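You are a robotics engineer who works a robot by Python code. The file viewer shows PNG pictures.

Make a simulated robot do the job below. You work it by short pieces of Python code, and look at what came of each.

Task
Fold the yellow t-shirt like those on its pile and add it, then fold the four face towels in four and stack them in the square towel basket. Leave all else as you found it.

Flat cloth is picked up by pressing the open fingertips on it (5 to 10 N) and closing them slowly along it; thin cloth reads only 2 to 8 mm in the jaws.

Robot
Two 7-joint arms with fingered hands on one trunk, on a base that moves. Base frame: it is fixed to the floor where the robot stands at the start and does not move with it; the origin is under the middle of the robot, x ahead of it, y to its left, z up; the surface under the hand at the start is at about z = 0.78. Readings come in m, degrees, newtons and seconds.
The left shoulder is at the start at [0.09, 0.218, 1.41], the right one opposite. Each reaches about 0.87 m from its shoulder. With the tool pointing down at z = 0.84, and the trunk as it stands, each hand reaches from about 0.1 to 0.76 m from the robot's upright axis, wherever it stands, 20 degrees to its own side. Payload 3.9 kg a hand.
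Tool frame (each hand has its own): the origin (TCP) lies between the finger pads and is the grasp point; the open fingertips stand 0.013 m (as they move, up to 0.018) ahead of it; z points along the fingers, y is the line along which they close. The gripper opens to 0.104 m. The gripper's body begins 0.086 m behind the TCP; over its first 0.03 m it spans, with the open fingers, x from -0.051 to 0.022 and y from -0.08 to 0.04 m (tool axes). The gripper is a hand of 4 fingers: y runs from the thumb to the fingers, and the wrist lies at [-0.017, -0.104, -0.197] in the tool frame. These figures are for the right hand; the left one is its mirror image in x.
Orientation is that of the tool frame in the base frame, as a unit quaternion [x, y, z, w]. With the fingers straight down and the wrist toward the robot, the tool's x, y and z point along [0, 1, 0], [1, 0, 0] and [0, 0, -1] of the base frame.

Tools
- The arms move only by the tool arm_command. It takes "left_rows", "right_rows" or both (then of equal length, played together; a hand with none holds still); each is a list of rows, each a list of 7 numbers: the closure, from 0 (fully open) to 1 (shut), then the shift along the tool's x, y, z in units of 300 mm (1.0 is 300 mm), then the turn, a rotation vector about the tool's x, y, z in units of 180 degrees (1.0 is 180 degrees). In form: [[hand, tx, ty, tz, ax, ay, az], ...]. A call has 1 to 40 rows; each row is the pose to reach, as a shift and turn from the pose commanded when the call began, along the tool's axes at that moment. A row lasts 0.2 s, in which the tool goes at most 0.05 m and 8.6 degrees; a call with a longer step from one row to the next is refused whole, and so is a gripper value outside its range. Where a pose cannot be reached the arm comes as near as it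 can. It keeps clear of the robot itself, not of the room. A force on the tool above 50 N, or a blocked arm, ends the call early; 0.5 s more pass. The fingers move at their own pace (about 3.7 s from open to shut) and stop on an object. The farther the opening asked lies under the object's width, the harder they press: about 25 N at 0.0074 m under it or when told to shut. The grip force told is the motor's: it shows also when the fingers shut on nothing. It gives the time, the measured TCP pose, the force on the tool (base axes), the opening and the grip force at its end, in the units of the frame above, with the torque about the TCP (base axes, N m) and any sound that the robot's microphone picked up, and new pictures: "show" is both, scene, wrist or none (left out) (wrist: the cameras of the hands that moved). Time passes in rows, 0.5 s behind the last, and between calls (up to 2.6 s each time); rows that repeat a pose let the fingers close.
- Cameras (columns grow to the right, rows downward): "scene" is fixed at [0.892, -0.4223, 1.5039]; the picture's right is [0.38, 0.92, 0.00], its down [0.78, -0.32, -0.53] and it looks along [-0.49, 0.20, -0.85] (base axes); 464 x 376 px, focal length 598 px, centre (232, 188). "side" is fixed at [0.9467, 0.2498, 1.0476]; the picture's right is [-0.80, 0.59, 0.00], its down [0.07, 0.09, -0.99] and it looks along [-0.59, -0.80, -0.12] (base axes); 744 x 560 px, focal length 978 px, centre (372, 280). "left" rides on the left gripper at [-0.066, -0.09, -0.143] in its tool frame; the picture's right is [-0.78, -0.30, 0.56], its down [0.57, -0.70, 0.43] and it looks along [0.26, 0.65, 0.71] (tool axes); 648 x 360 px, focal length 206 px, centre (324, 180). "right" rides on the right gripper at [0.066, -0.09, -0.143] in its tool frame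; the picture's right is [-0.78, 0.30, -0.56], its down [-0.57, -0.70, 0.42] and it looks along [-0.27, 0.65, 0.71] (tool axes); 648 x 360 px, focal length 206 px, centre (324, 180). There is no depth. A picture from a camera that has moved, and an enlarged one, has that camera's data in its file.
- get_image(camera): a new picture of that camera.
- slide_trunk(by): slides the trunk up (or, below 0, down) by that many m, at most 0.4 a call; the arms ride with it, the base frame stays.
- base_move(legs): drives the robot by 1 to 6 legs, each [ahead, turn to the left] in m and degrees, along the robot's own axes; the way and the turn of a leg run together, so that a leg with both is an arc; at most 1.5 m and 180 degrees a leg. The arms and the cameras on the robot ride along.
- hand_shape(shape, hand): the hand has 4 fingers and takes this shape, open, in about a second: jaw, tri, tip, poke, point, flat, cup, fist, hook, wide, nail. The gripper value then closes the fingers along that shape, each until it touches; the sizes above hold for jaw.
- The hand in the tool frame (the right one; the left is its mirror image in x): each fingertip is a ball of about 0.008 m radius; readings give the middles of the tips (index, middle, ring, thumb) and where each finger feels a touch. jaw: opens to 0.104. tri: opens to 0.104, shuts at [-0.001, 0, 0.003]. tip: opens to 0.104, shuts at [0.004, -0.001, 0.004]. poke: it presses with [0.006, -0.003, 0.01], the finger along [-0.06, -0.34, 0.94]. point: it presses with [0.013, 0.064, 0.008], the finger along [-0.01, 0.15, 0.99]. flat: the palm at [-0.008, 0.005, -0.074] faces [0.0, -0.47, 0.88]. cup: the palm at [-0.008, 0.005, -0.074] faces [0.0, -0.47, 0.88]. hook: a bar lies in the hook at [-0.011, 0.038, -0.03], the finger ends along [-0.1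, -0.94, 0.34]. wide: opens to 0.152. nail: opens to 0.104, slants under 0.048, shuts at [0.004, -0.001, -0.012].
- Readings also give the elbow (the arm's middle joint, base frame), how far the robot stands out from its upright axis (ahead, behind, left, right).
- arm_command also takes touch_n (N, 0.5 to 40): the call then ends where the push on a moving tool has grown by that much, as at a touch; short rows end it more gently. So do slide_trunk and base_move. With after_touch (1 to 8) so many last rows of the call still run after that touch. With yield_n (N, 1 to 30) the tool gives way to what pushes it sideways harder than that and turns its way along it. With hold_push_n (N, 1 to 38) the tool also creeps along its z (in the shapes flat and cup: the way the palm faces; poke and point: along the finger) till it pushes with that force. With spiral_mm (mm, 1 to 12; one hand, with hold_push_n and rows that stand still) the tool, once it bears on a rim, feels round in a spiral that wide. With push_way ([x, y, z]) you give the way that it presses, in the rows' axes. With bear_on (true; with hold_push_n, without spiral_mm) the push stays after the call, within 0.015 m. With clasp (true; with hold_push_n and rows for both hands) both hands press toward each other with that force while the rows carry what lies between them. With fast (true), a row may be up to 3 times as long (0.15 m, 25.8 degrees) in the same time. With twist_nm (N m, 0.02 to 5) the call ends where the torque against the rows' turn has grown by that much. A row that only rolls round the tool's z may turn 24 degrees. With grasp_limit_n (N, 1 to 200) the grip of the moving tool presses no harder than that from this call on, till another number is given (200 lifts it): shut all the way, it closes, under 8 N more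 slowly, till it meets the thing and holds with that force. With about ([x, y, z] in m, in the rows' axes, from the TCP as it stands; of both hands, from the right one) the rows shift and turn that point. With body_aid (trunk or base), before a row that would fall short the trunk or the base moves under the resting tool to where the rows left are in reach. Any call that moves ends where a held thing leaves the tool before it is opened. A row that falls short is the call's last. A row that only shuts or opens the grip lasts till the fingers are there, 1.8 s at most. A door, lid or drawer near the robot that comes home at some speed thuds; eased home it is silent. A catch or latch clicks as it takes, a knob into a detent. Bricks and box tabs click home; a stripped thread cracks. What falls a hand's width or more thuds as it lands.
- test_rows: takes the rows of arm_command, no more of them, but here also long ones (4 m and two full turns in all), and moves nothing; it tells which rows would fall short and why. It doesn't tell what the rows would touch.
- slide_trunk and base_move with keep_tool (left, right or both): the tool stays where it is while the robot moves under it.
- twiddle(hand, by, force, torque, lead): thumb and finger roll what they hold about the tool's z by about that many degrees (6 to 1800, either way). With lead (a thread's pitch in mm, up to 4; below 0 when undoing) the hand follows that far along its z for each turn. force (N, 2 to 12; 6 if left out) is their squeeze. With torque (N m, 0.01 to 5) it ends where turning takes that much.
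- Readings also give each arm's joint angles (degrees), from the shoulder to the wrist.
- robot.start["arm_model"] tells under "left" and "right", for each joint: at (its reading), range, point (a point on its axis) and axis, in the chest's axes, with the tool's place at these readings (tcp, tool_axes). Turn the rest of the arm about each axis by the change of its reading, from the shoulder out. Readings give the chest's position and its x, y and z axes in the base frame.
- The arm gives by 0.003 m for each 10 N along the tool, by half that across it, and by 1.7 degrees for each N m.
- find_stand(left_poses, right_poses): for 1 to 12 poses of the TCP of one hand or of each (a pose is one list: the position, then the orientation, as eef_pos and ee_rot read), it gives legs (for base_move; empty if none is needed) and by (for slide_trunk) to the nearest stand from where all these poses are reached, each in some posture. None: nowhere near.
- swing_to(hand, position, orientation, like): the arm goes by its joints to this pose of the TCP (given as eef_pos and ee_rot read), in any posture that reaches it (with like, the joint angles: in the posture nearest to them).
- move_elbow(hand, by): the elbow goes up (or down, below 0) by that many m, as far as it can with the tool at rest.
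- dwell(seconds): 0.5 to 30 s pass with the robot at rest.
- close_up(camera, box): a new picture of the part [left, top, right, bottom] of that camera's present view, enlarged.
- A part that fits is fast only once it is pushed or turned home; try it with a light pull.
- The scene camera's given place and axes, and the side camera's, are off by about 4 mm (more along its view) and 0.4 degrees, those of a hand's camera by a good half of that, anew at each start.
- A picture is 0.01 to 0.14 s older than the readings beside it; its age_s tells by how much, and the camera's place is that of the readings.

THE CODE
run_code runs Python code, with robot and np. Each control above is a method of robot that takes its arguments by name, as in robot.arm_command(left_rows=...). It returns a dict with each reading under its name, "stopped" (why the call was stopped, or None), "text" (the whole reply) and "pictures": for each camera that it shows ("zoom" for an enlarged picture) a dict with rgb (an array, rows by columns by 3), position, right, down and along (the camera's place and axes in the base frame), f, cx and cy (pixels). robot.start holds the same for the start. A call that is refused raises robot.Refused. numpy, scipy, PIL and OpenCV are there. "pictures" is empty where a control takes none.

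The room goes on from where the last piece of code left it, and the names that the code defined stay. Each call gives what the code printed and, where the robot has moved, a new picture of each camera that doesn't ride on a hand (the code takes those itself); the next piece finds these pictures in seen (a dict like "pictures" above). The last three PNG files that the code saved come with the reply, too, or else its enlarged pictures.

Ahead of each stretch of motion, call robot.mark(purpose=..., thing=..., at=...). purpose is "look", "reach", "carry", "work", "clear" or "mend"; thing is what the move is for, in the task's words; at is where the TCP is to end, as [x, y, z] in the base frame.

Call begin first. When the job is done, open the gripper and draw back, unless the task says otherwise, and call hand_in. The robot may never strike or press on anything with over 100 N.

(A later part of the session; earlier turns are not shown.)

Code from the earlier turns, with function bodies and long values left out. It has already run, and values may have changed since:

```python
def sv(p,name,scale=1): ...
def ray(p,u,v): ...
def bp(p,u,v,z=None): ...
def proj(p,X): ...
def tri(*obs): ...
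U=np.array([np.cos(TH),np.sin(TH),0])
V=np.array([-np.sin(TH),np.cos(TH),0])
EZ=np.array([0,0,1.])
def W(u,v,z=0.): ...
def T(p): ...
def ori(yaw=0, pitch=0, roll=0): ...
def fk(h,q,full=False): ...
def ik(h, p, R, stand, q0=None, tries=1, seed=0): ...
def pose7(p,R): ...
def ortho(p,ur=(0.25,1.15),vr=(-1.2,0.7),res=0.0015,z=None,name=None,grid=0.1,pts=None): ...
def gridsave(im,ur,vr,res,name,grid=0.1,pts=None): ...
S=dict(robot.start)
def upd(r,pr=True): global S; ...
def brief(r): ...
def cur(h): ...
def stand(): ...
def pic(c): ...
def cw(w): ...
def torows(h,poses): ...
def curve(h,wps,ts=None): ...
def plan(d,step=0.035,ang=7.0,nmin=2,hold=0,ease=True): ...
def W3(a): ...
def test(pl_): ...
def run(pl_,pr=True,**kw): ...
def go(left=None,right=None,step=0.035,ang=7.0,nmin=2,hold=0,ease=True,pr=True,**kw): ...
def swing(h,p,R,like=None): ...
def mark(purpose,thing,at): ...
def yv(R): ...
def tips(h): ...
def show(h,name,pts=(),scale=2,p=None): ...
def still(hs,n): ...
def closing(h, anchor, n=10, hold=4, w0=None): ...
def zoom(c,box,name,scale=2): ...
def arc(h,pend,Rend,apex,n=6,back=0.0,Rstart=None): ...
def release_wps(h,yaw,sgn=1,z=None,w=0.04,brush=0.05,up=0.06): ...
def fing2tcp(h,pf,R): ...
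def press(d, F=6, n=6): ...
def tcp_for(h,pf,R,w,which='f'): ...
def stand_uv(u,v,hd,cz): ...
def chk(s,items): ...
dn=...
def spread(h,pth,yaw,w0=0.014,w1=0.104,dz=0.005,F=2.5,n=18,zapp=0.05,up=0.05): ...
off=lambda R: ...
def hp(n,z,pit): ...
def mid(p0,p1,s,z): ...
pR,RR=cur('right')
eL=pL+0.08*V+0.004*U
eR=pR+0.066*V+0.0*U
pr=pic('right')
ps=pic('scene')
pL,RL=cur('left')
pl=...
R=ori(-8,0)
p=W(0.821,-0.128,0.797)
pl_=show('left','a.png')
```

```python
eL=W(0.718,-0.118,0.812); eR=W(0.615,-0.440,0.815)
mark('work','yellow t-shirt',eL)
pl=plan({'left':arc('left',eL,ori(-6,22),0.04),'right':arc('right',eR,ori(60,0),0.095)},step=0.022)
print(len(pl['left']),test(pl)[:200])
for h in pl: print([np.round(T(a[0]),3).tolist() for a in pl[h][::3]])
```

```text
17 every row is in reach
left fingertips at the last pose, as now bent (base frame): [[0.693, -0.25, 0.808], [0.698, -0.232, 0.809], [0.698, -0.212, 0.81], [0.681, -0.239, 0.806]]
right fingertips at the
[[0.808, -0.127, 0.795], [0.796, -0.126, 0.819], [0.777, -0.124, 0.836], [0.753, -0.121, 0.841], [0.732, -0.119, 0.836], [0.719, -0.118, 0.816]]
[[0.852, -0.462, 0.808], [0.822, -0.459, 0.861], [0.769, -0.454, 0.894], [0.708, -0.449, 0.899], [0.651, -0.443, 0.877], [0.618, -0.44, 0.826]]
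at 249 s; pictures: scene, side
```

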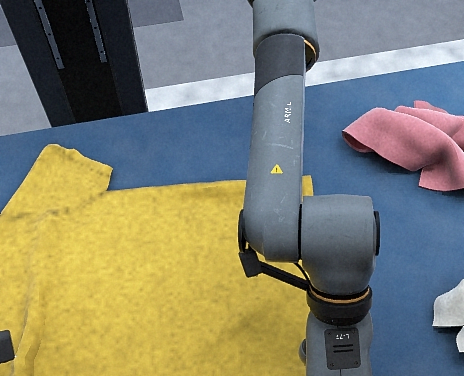

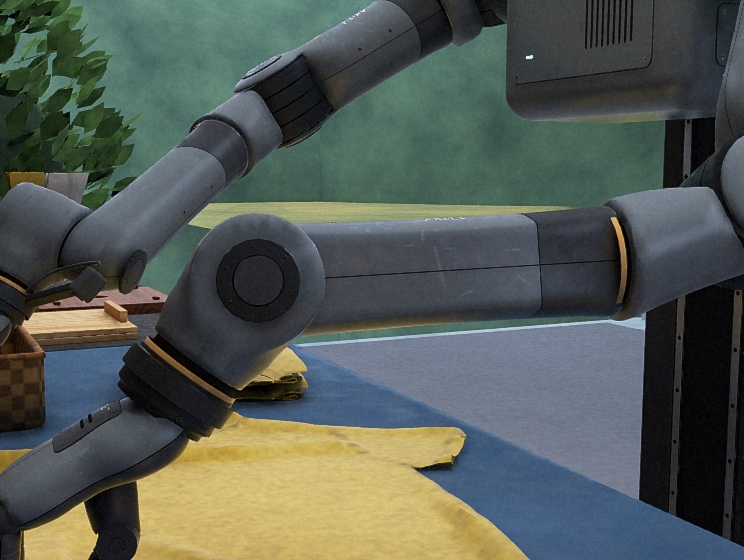

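```python
run(pl)
pl_=pic('left');pr=pic('right');ps=pic('scene')
ortho(ps,(0.3,0.85),(-0.55,0.05),0.0007,0.785,'a.png',0.05)
sv(pl_,'b.png',2);sv(pr,'c.png',2)
```

```text
t=252.5 stop=None
 l uvz=[ 0.7161 -0.1171  0.8082] F=[-0.5  0.2 -0.2] w=0.0007 g=25.0 q=[ -9  16 -14  99   1 -29  15]
 r uvz=[ 0.6152 -0.4406  0.8138] F=[-0.1  0.   0.1] w=0.0022 g=24.9 q=[ 43  58 -83 112  41 -29  18]
  off left [-0.0019  0.0009 -0.0038] 0.8
at 253 s; pictures: scene, side, a.png, b.png, c.png
```

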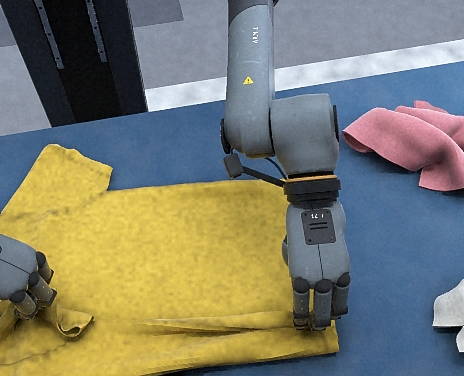

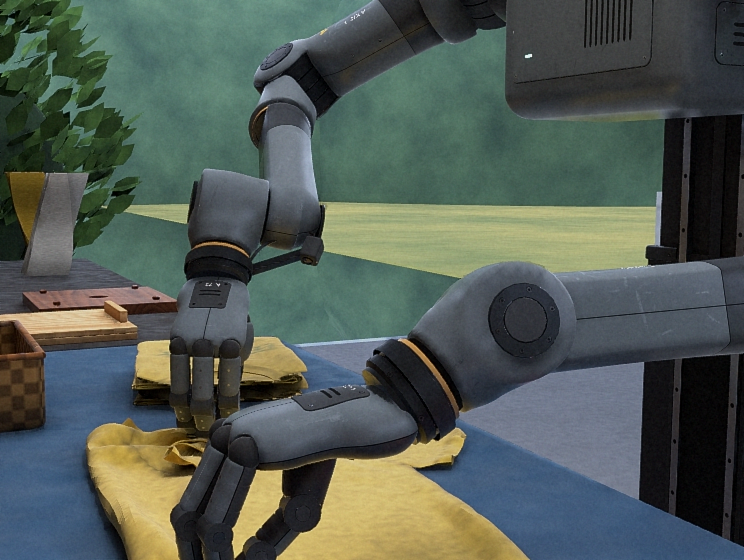

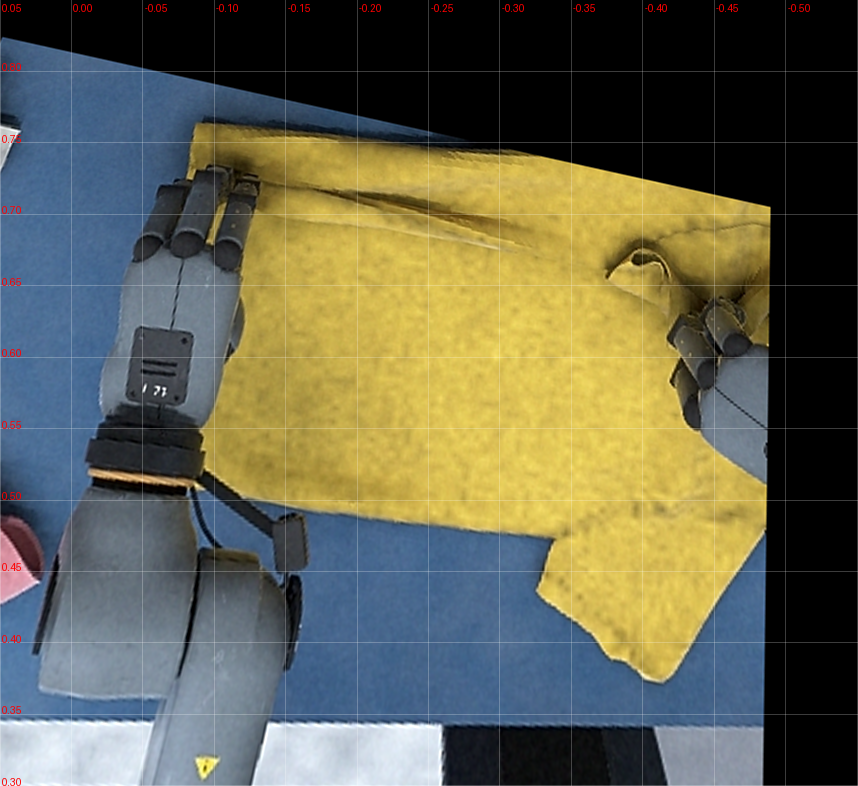

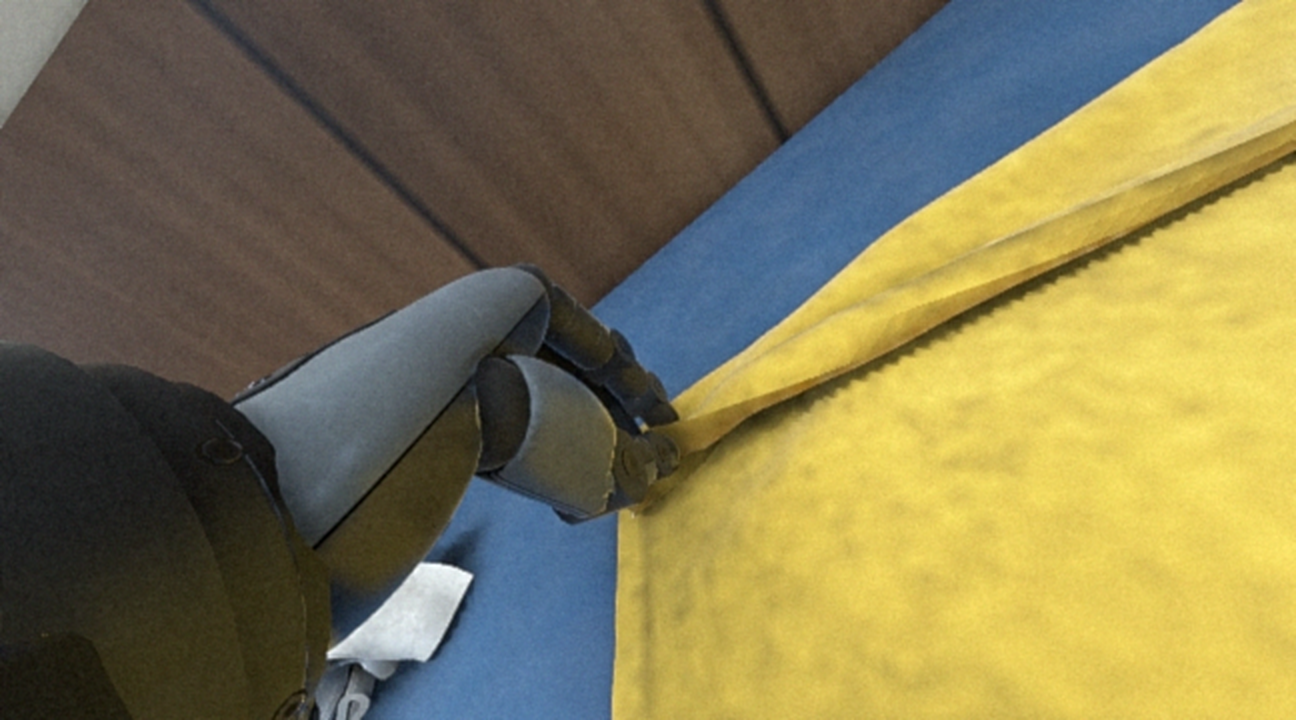

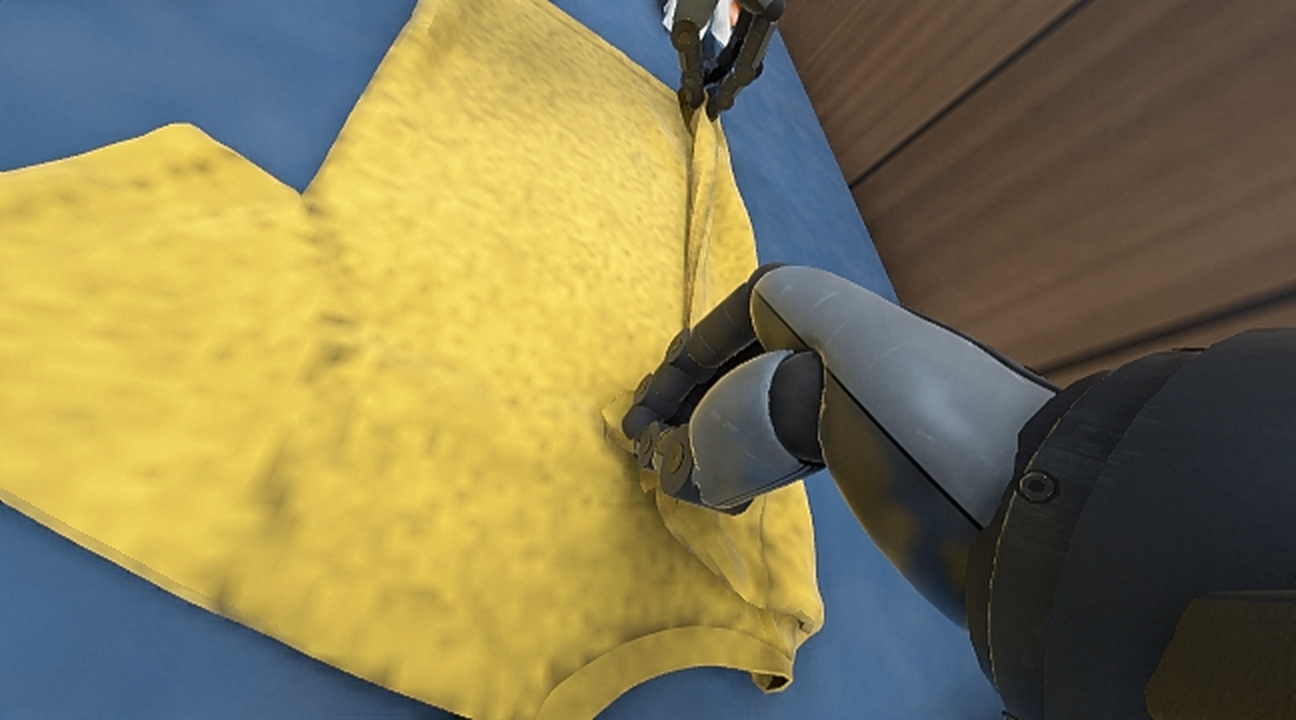

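```python
ortho(pr,(0.35,0.85),(-0.65,-0.05),0.0007,0.787,'a.png',0.05)
zoom('scene',[0,230,160,376],'b.png',2)
zoom('side',[60,370,300,520],'c.png',1.5);
```

```text
at 253 s; pictures: a.png, b.png, c.png
```

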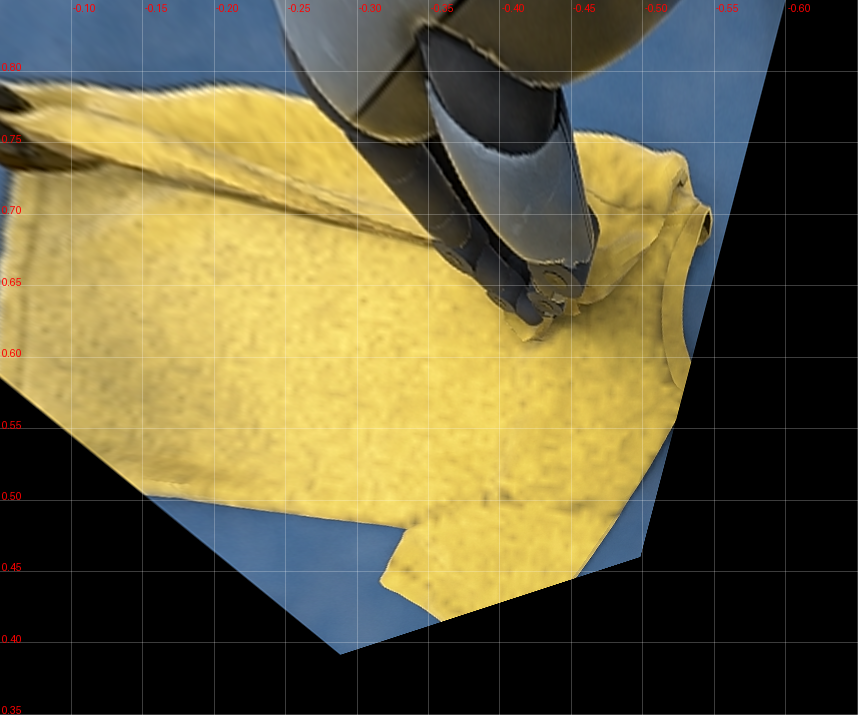

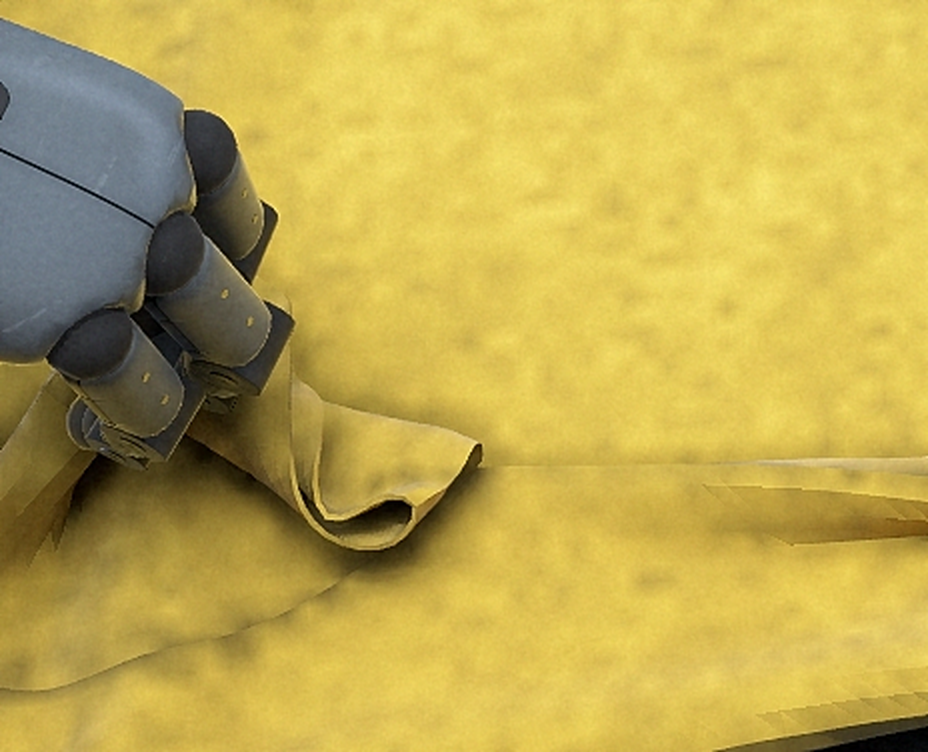

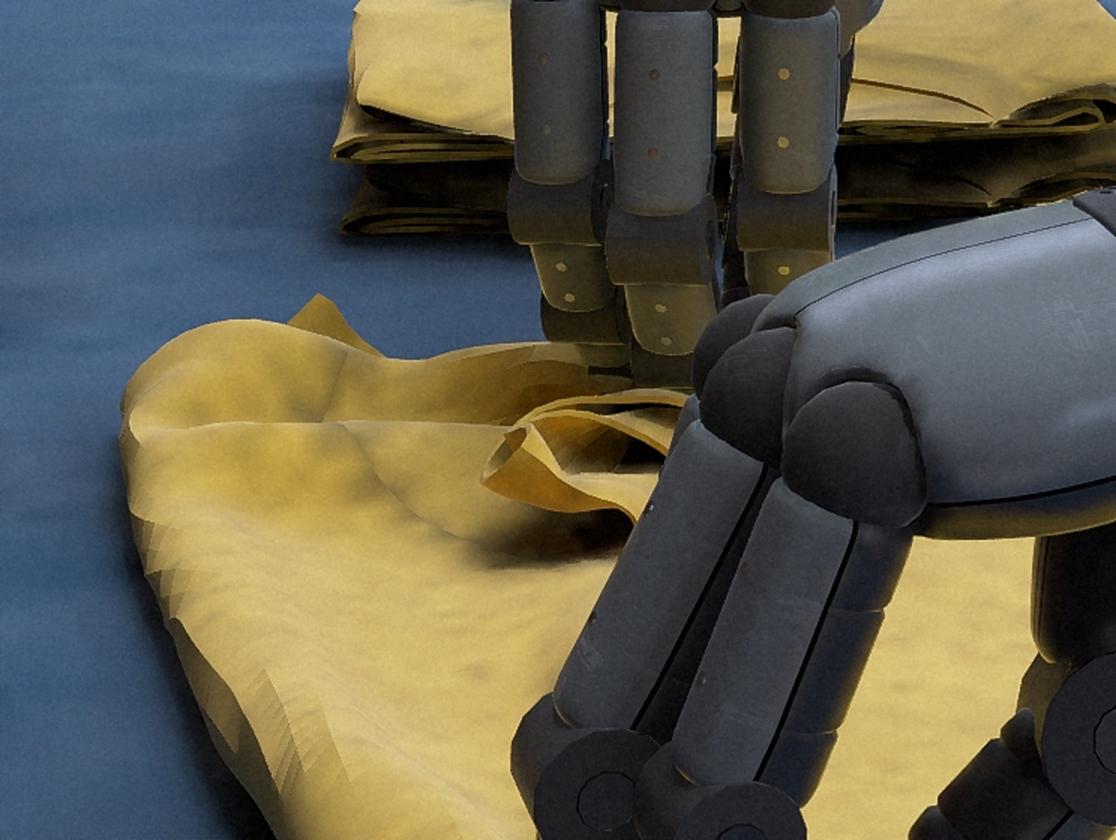

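```python
eR=W(0.592,-0.432,0.808)
mark('work','yellow t-shirt',eR)
pl=plan({'right':[(eR,ori(100,0),None)]},step=0.02,ang=6)
print(test(pl)[:60]); run(pl)
pr=pic('right')
ortho(pr,(0.35,0.85),(-0.65,-0.05),0.0007,0.787,'a.png',0.05)
zoom('scene',[0,230,160,376],'b.png',2)
zoom('side',[60,370,300,520],'c.png',1.5);
```

```text
every row is in reach
right fingertips at the last pose, as 
t=254.5 stop=None
 l uvz=[ 0.7162 -0.117   0.8081] F=[-0.4  0.2 -0.1] w=0.0007 g=25.3 q=[ -9  16 -14  99   1 -29  15]
 r uvz=[ 0.5927 -0.4308  0.8085] F=[ 0.3 -0.2  0. ] w=0.0022 g=24.5 q=[ 62  53 -93 104 103 -33 -55]
at 254 s; pictures: scene, side, a.png, b.png, c.png
```

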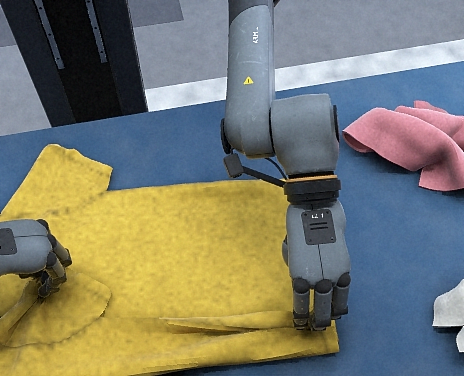

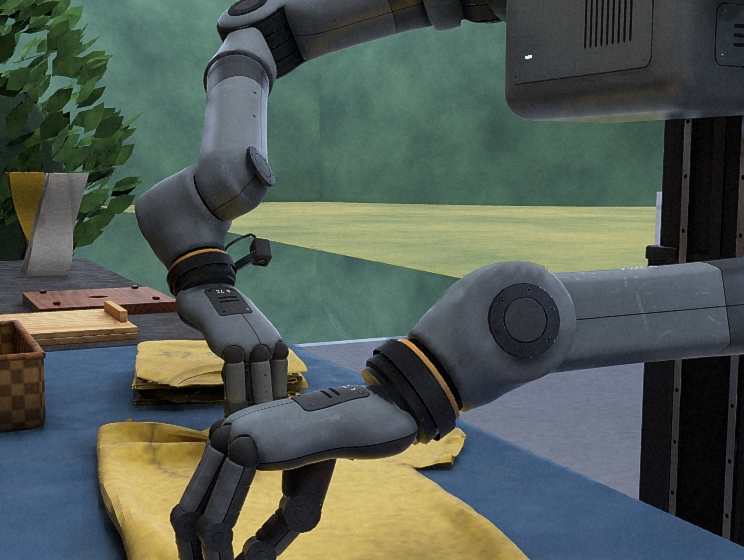

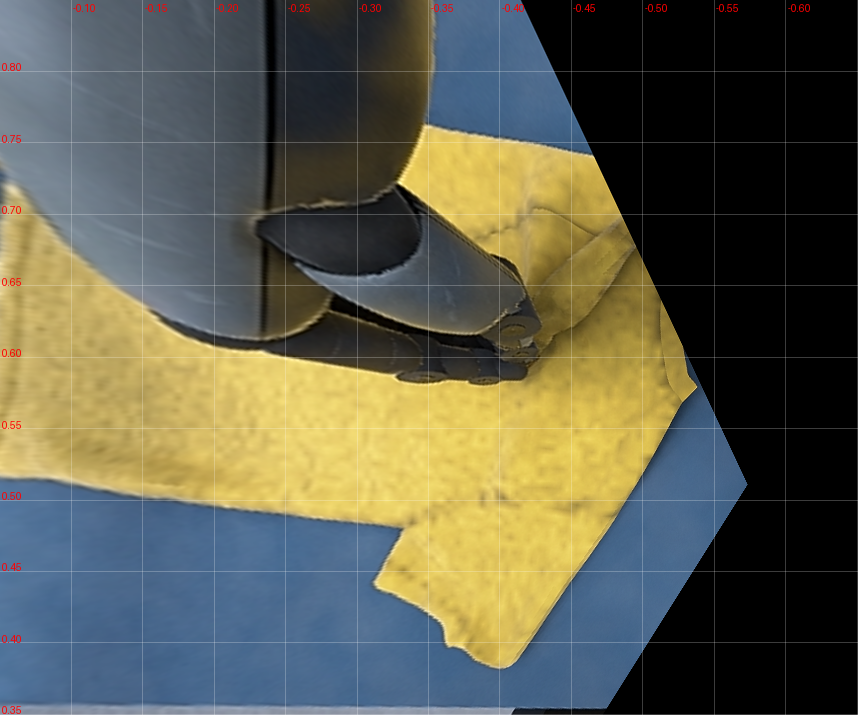

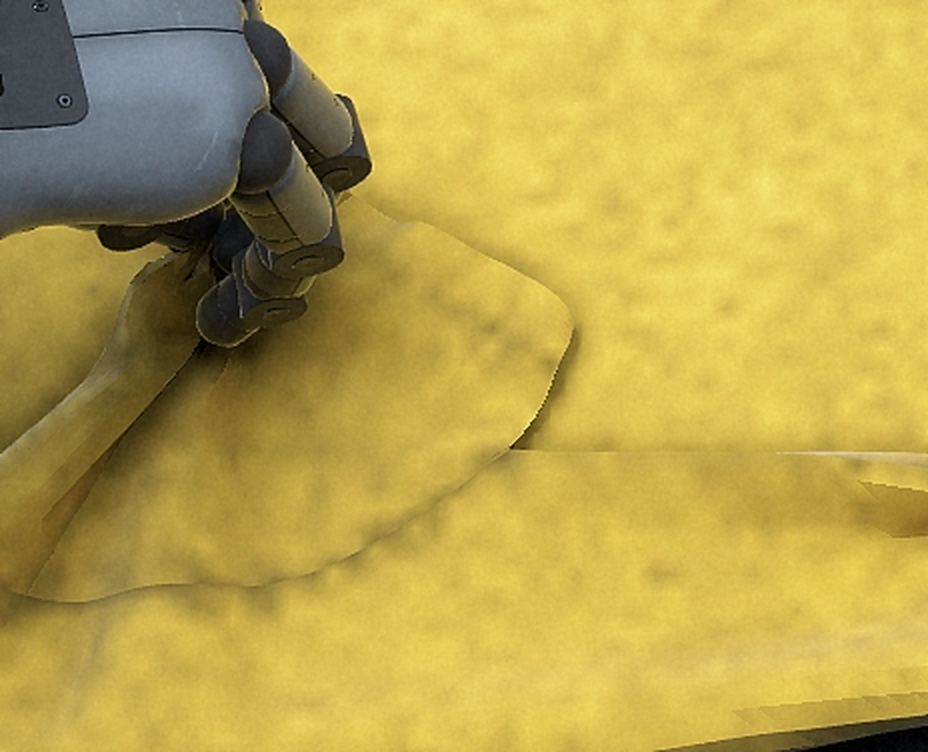

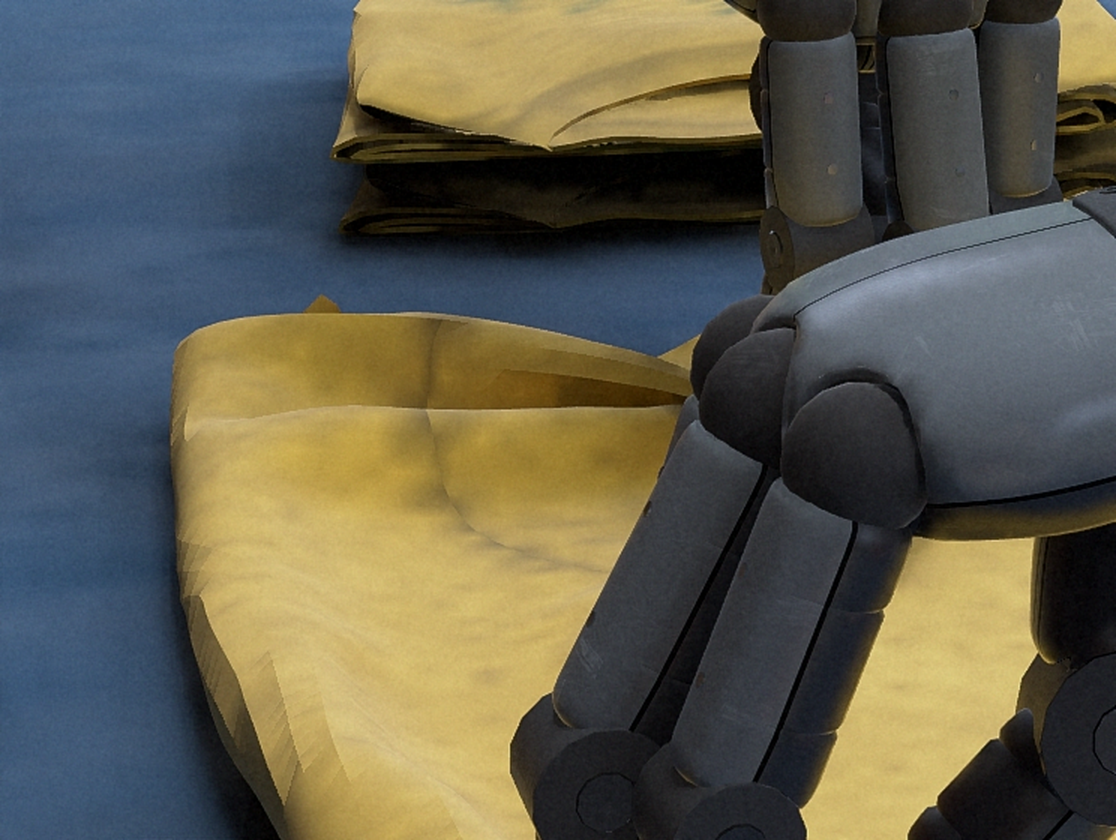

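```python
pL,RL=cur('left');pR,RR=cur('right')
yR=yv(RR)
wl=[(W(0.702,-0.116,0.803),ori(-6,6),cw(0.028)),(W(0.655,-0.111,0.801),ori(-6,3),cw(0.034)),(W(0.62,-0.10,0.88),ori(-6,0),cw(0.034))]
a=pR-yR*0.011;a[2]=0.804;b=pR-yR*0.024;b[2]=0.804
wr=[(a,RR,cw(0.028)),(b,RR,cw(0.054)),(W(0.585,-0.465,0.89),ori(80,0),cw(0.054))]
mark('clear','yellow t-shirt',wl[-1][0])
pl=plan({'left':wl[:2],'right':wr[:2]},step=0.007,ang=4,nmin=11)
print(len(pl['left']),test(pl)[:60]); run(pl)
go(left=wl[2:],right=wr[2:],step=0.025)
pl_=pic('left');pr=pic('right');ps=pic('scene')
ortho(pr,(0.3,0.85),(-0.65,-0.0),0.0007,0.785,'a.png',0.05)
ortho(ps,(0.3,0.85),(-0.65,-0.0),0.0007,0.785,'b.png',0.05)
sv(pl_,'c.png',2)
```

```text
12 every row is in reach
left fingertips at the last pose, as n
t=257.3 stop=None
 l uvz=[ 0.6559 -0.1108  0.8009] F=[-0.1  0.2 -0.2] w=0.0328 g=0.1 q=[-11  22 -15 108   8 -52  16]
 r uvz=[ 0.597  -0.4552  0.8042] F=[0.1 0.2 0.2] w=0.0522 g=0.1 q=[ 60  55 -91 103 106 -35 -60]
t=259.0 stop=None
 l uvz=[ 0.6198 -0.1     0.8796] F=[-0.5  0.4  0. ] w=0.0328 g=0.1 q=[-14  27 -12 125  13 -69  16]
 r uvz=[ 0.5851 -0.4649  0.89  ] F=[ 0.1 -0.1  0. ] w=0.0544 g=0.0 q=[ 69  71 -99 125  81 -23 -16]
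at 259 s; pictures: scene, side, a.png, b.png, c.png
```

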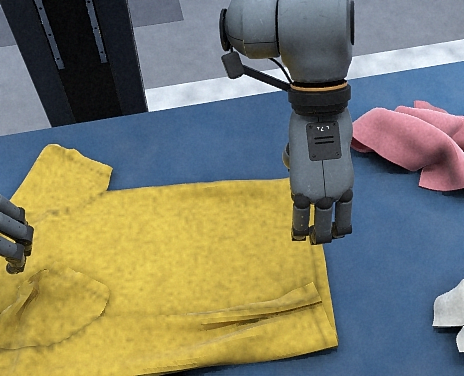

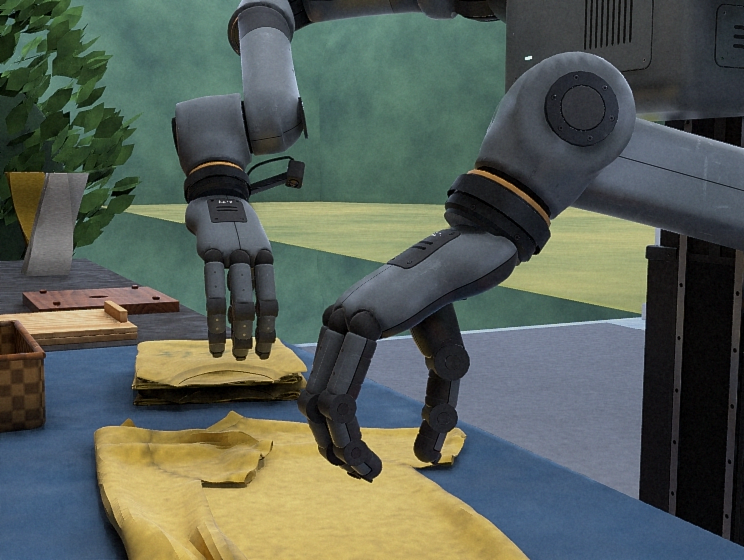

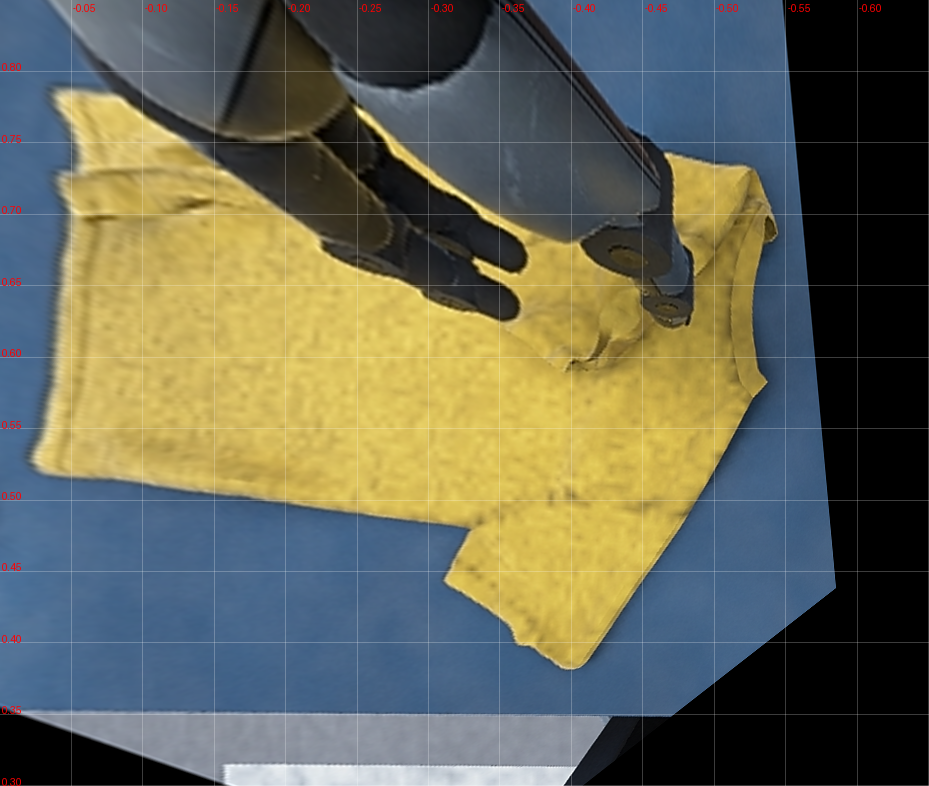

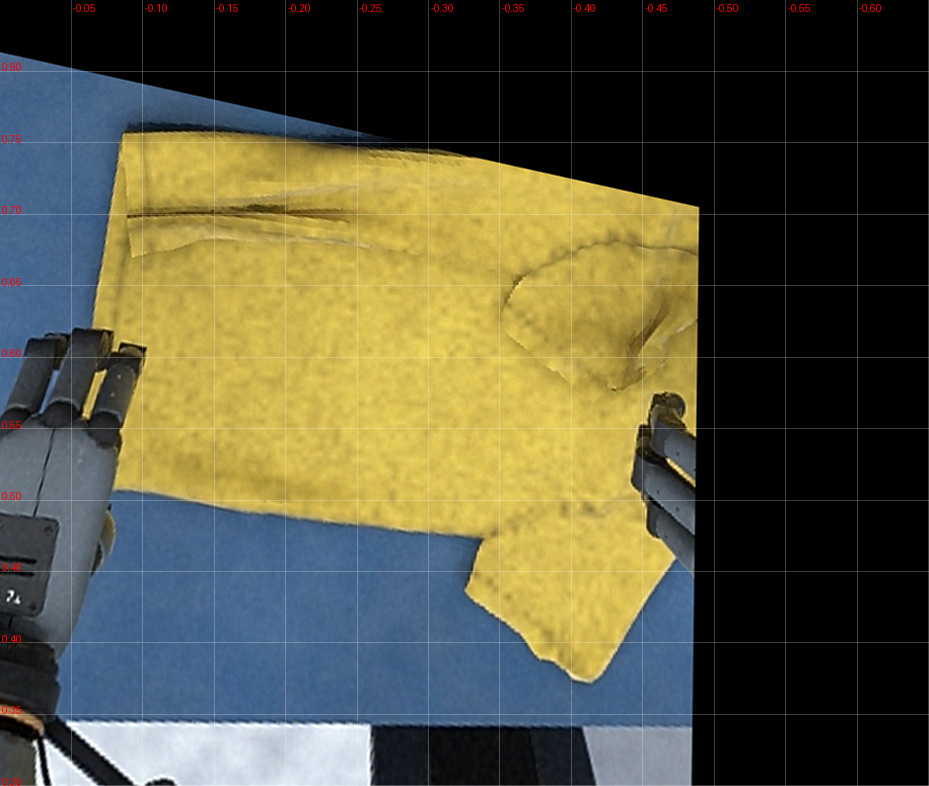

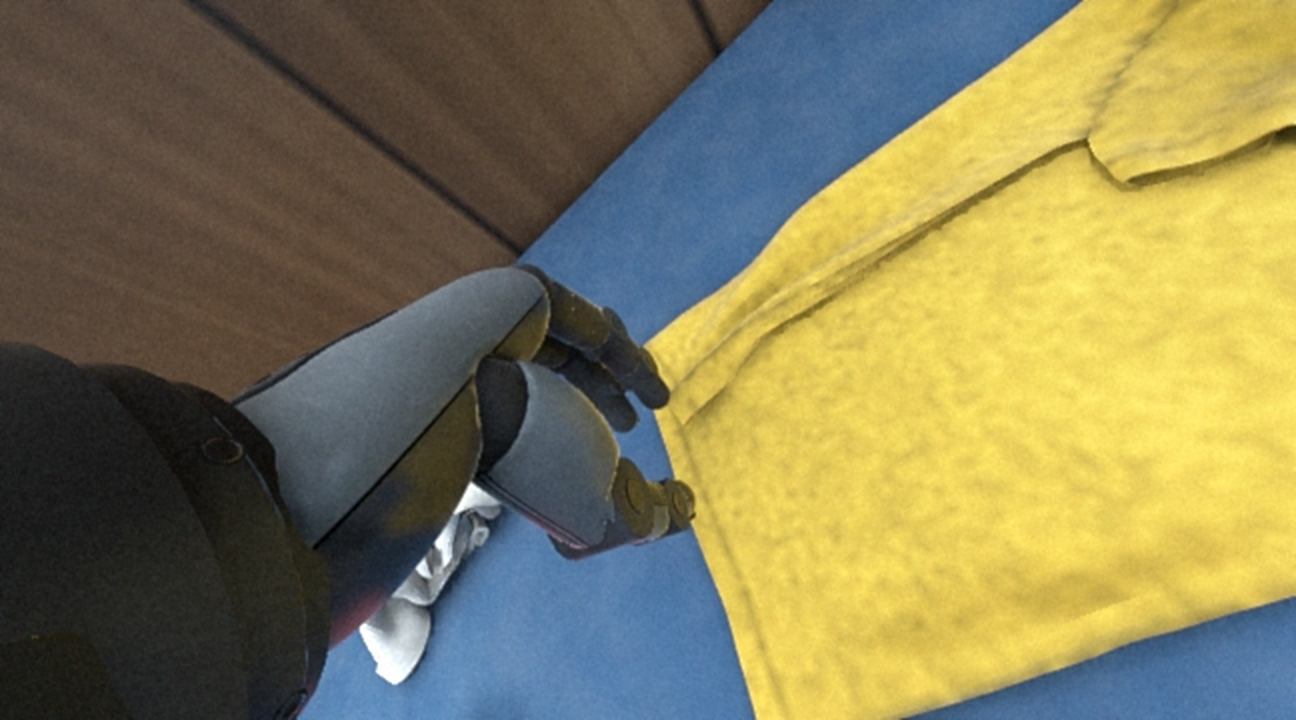

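```python
mark('reach','yellow t-shirt',W(0.40,-0.405,0.80))
r=upd(robot.base_move(legs=[[-0.13,0]]))
print(np.round(T(np.array(S['chest position'])),3),S['robot x, y, heading'])
pl_=pic('left');pr=pic('right');ps=pic('scene')
ortho(pl_,(0.3,0.8),(-0.55,0.05),0.0007,0.782,'a.png',0.05)
ortho(pr,(0.3,0.8),(-0.55,0.05),0.0007,0.782,'b.png',0.05)
show('left','c.png',p=pl_);
```

```text
t=260.4 stop=None
 l uvz=[ 0.4924 -0.0985  0.8782] F=[-0.3  0.  -0.1] w=0.0328 g=0.0 q=[-14  27 -12 125  13 -69  16]
 r uvz=[ 0.4578 -0.4634  0.8882] F=[0.2 0.  0.2] w=0.0544 g=0.1 q=[ 69  71 -99 125  81 -23 -16]
[ 0.025 -0.363  1.269] [-0.045, -0.3603, -10.7]
at 260 s; pictures: scene, side, a.png, b.png, c.png
```

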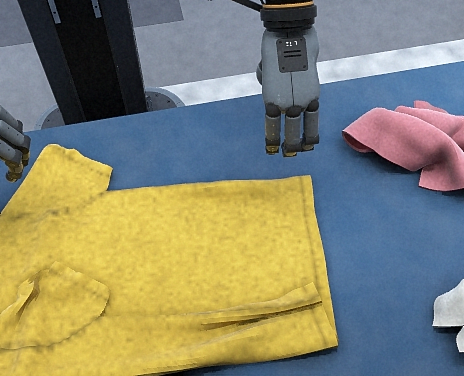

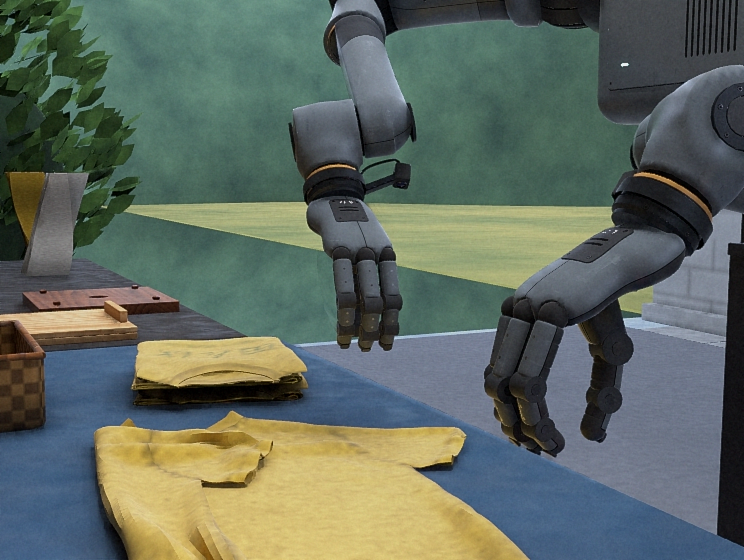

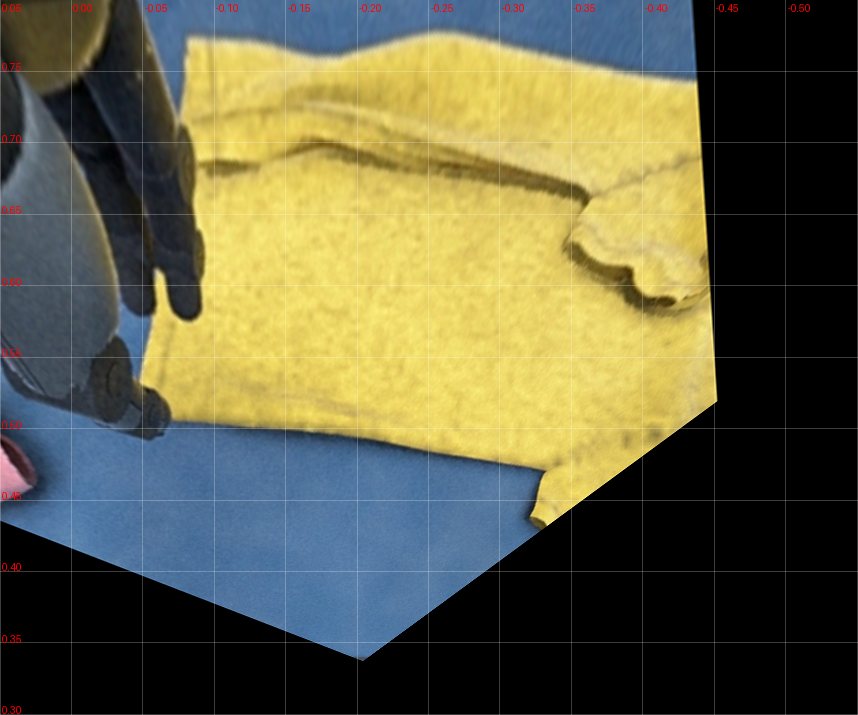

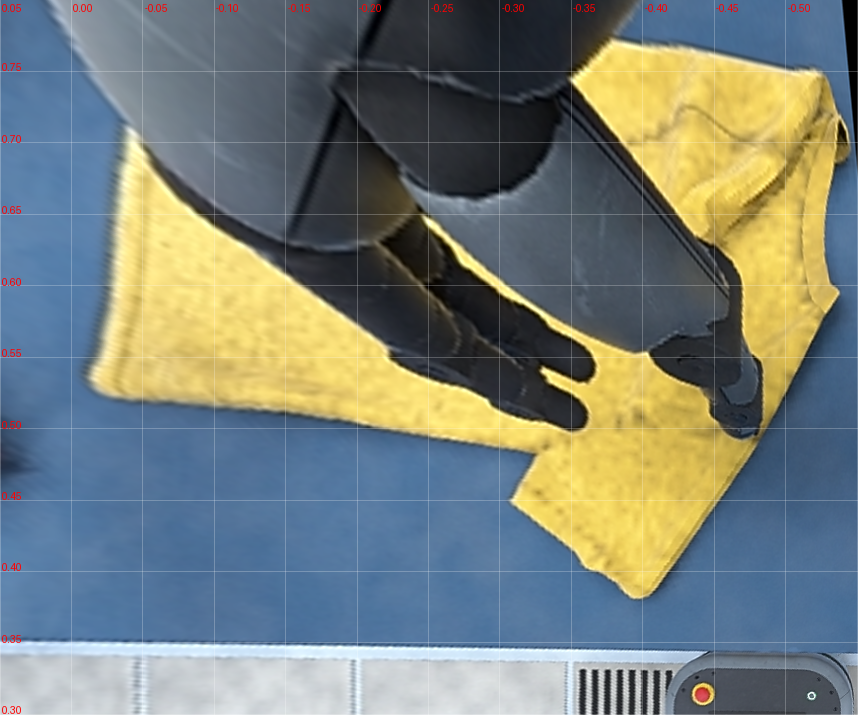

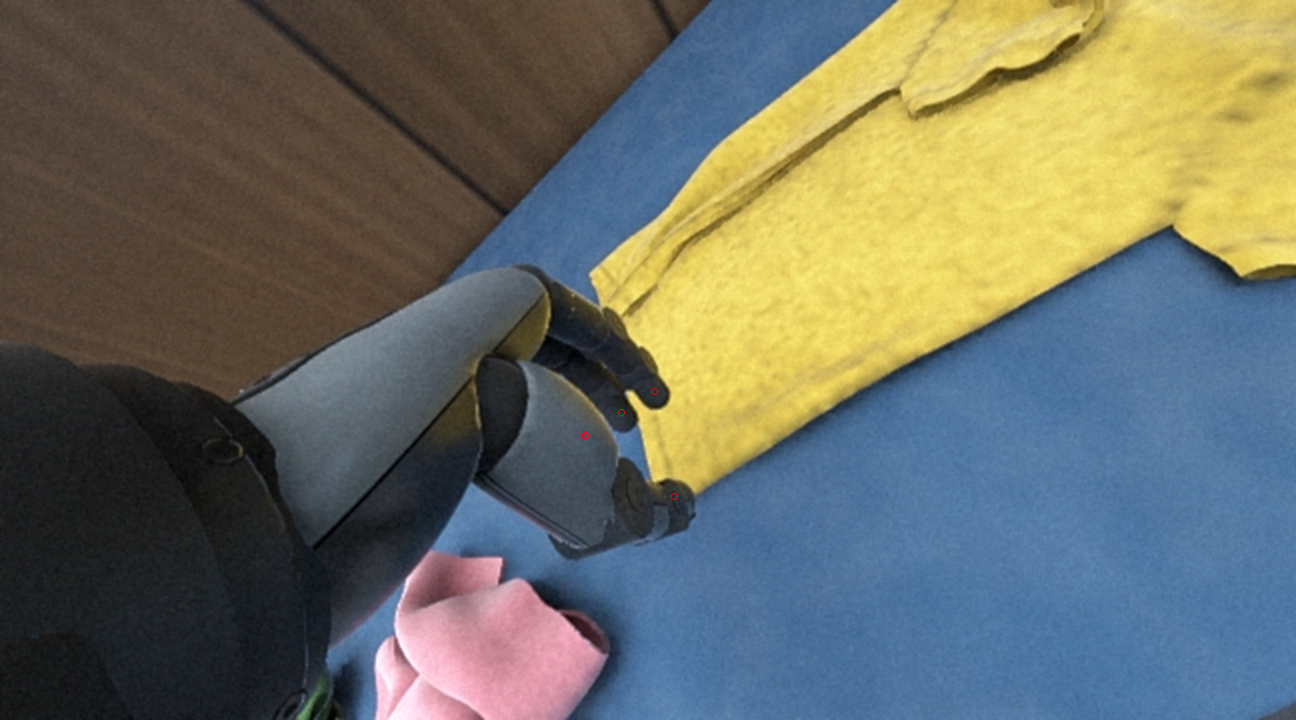

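```python
pL=W(0.513,-0.083,0.798);RL=ori(-6,0)
pR=W(0.403,-0.394,0.802);RR=ori(9,0)
mark('reach','yellow t-shirt',pL)
pl=plan({'left':[(W(0.508,-0.087,0.84),RL,cw(0.031)),(pL,RL,cw(0.031))],'right':[(W(0.41,-0.40,0.845),ori(12,0),cw(0.035)),(pR,RR,cw(0.035))]},step=0.02)
print(len(pl['left']),test(pl)[:300])
chk(stand(),[('right',0.41,-0.40,0.845,12,0),('right',0.403,-0.394,0.8,9,0),('right',0.55,-0.41,0.91,-5,-10),('right',0.68,-0.43,0.81,-19,-20)])
```

```text
13 every row is in reach
left fingertips at the last pose, as now bent (base frame): [[0.51, -0.186, 0.796], [0.516, -0.167, 0.796], [0.521, -0.146, 0.8], [0.465, -0.163, 0.797]]
right fingertips at the last pose, as now bent (base frame): [[0.362, -0.448, 0.799], [0.361, -0.469, 0.799], [0.361, -0.491
r 0.41 -0.4 0.845 12 0 err 0.0 [ 36  50 -90 126  -3 -72  90] elb [ 0.26 -0.77  1.11] wr [ 0.31 -0.44  1.04]
r 0.403 -0.394 0.8 9 0 err 0.0 [ 33  45 -92 118  -8 -71  95] elb [ 0.25 -0.76  1.09] wr [ 0.3  -0.43  1.  ]
r 0.55 -0.41 0.91 -5 -10 err 0.0 [ 56  45 -78 112  36 -77  89] elb [ 0.33 -0.74  1.17] wr [ 0.48 -0.42  1.12]
r 0.68 -0.43 0.81 -19 -20 err 0.0 [ 70  23 -96  58  69 -55  80] elb [ 0.38 -0.61  1.19] wr [ 0.65 -0.44  1.03]
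at 260 s; pictures: scene, side
```

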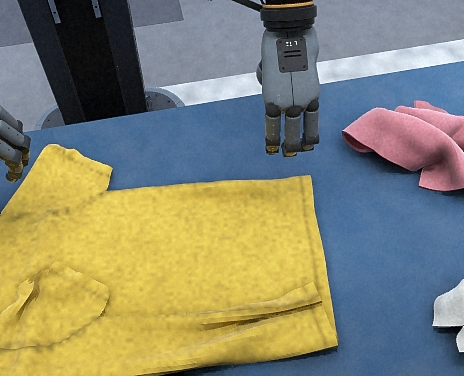

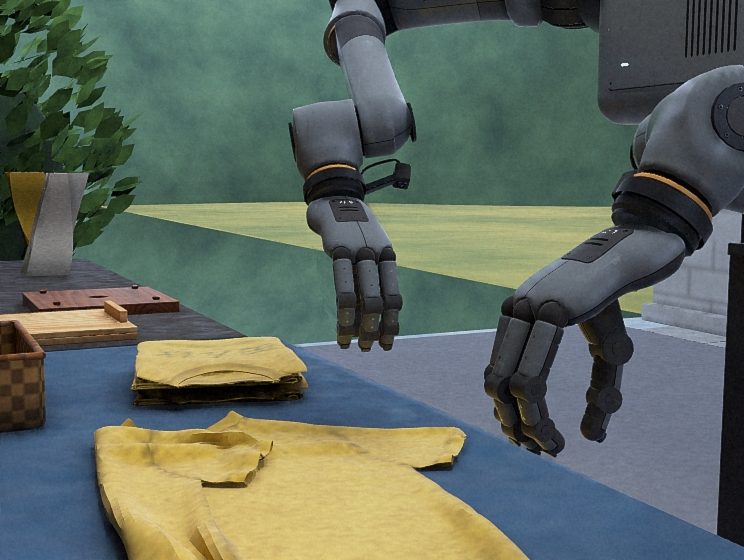

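```python
run(pl)
zoom('left',[260,140,420,260],'a.png',1.5)
zoom('right',[230,140,390,260],'b.png',1.5)
zoom('scene',[0,100,140,220],'c.png',1.5);
```

```text
t=263.4 stop=None
 l uvz=[ 0.5106 -0.0821  0.7992] F=[-0.4  0.4  0. ] w=0.0317 g=0.0 q=[-12  25 -13 110  14 -55  13]
 r uvz=[ 0.4004 -0.3933  0.8028] F=[0.1 0.  0.1] w=0.0356 g=0.1 q=[ 22  42 -82 118 -11 -71  85]
at 263 s; pictures: scene, side, a.png, b.png, c.png
```

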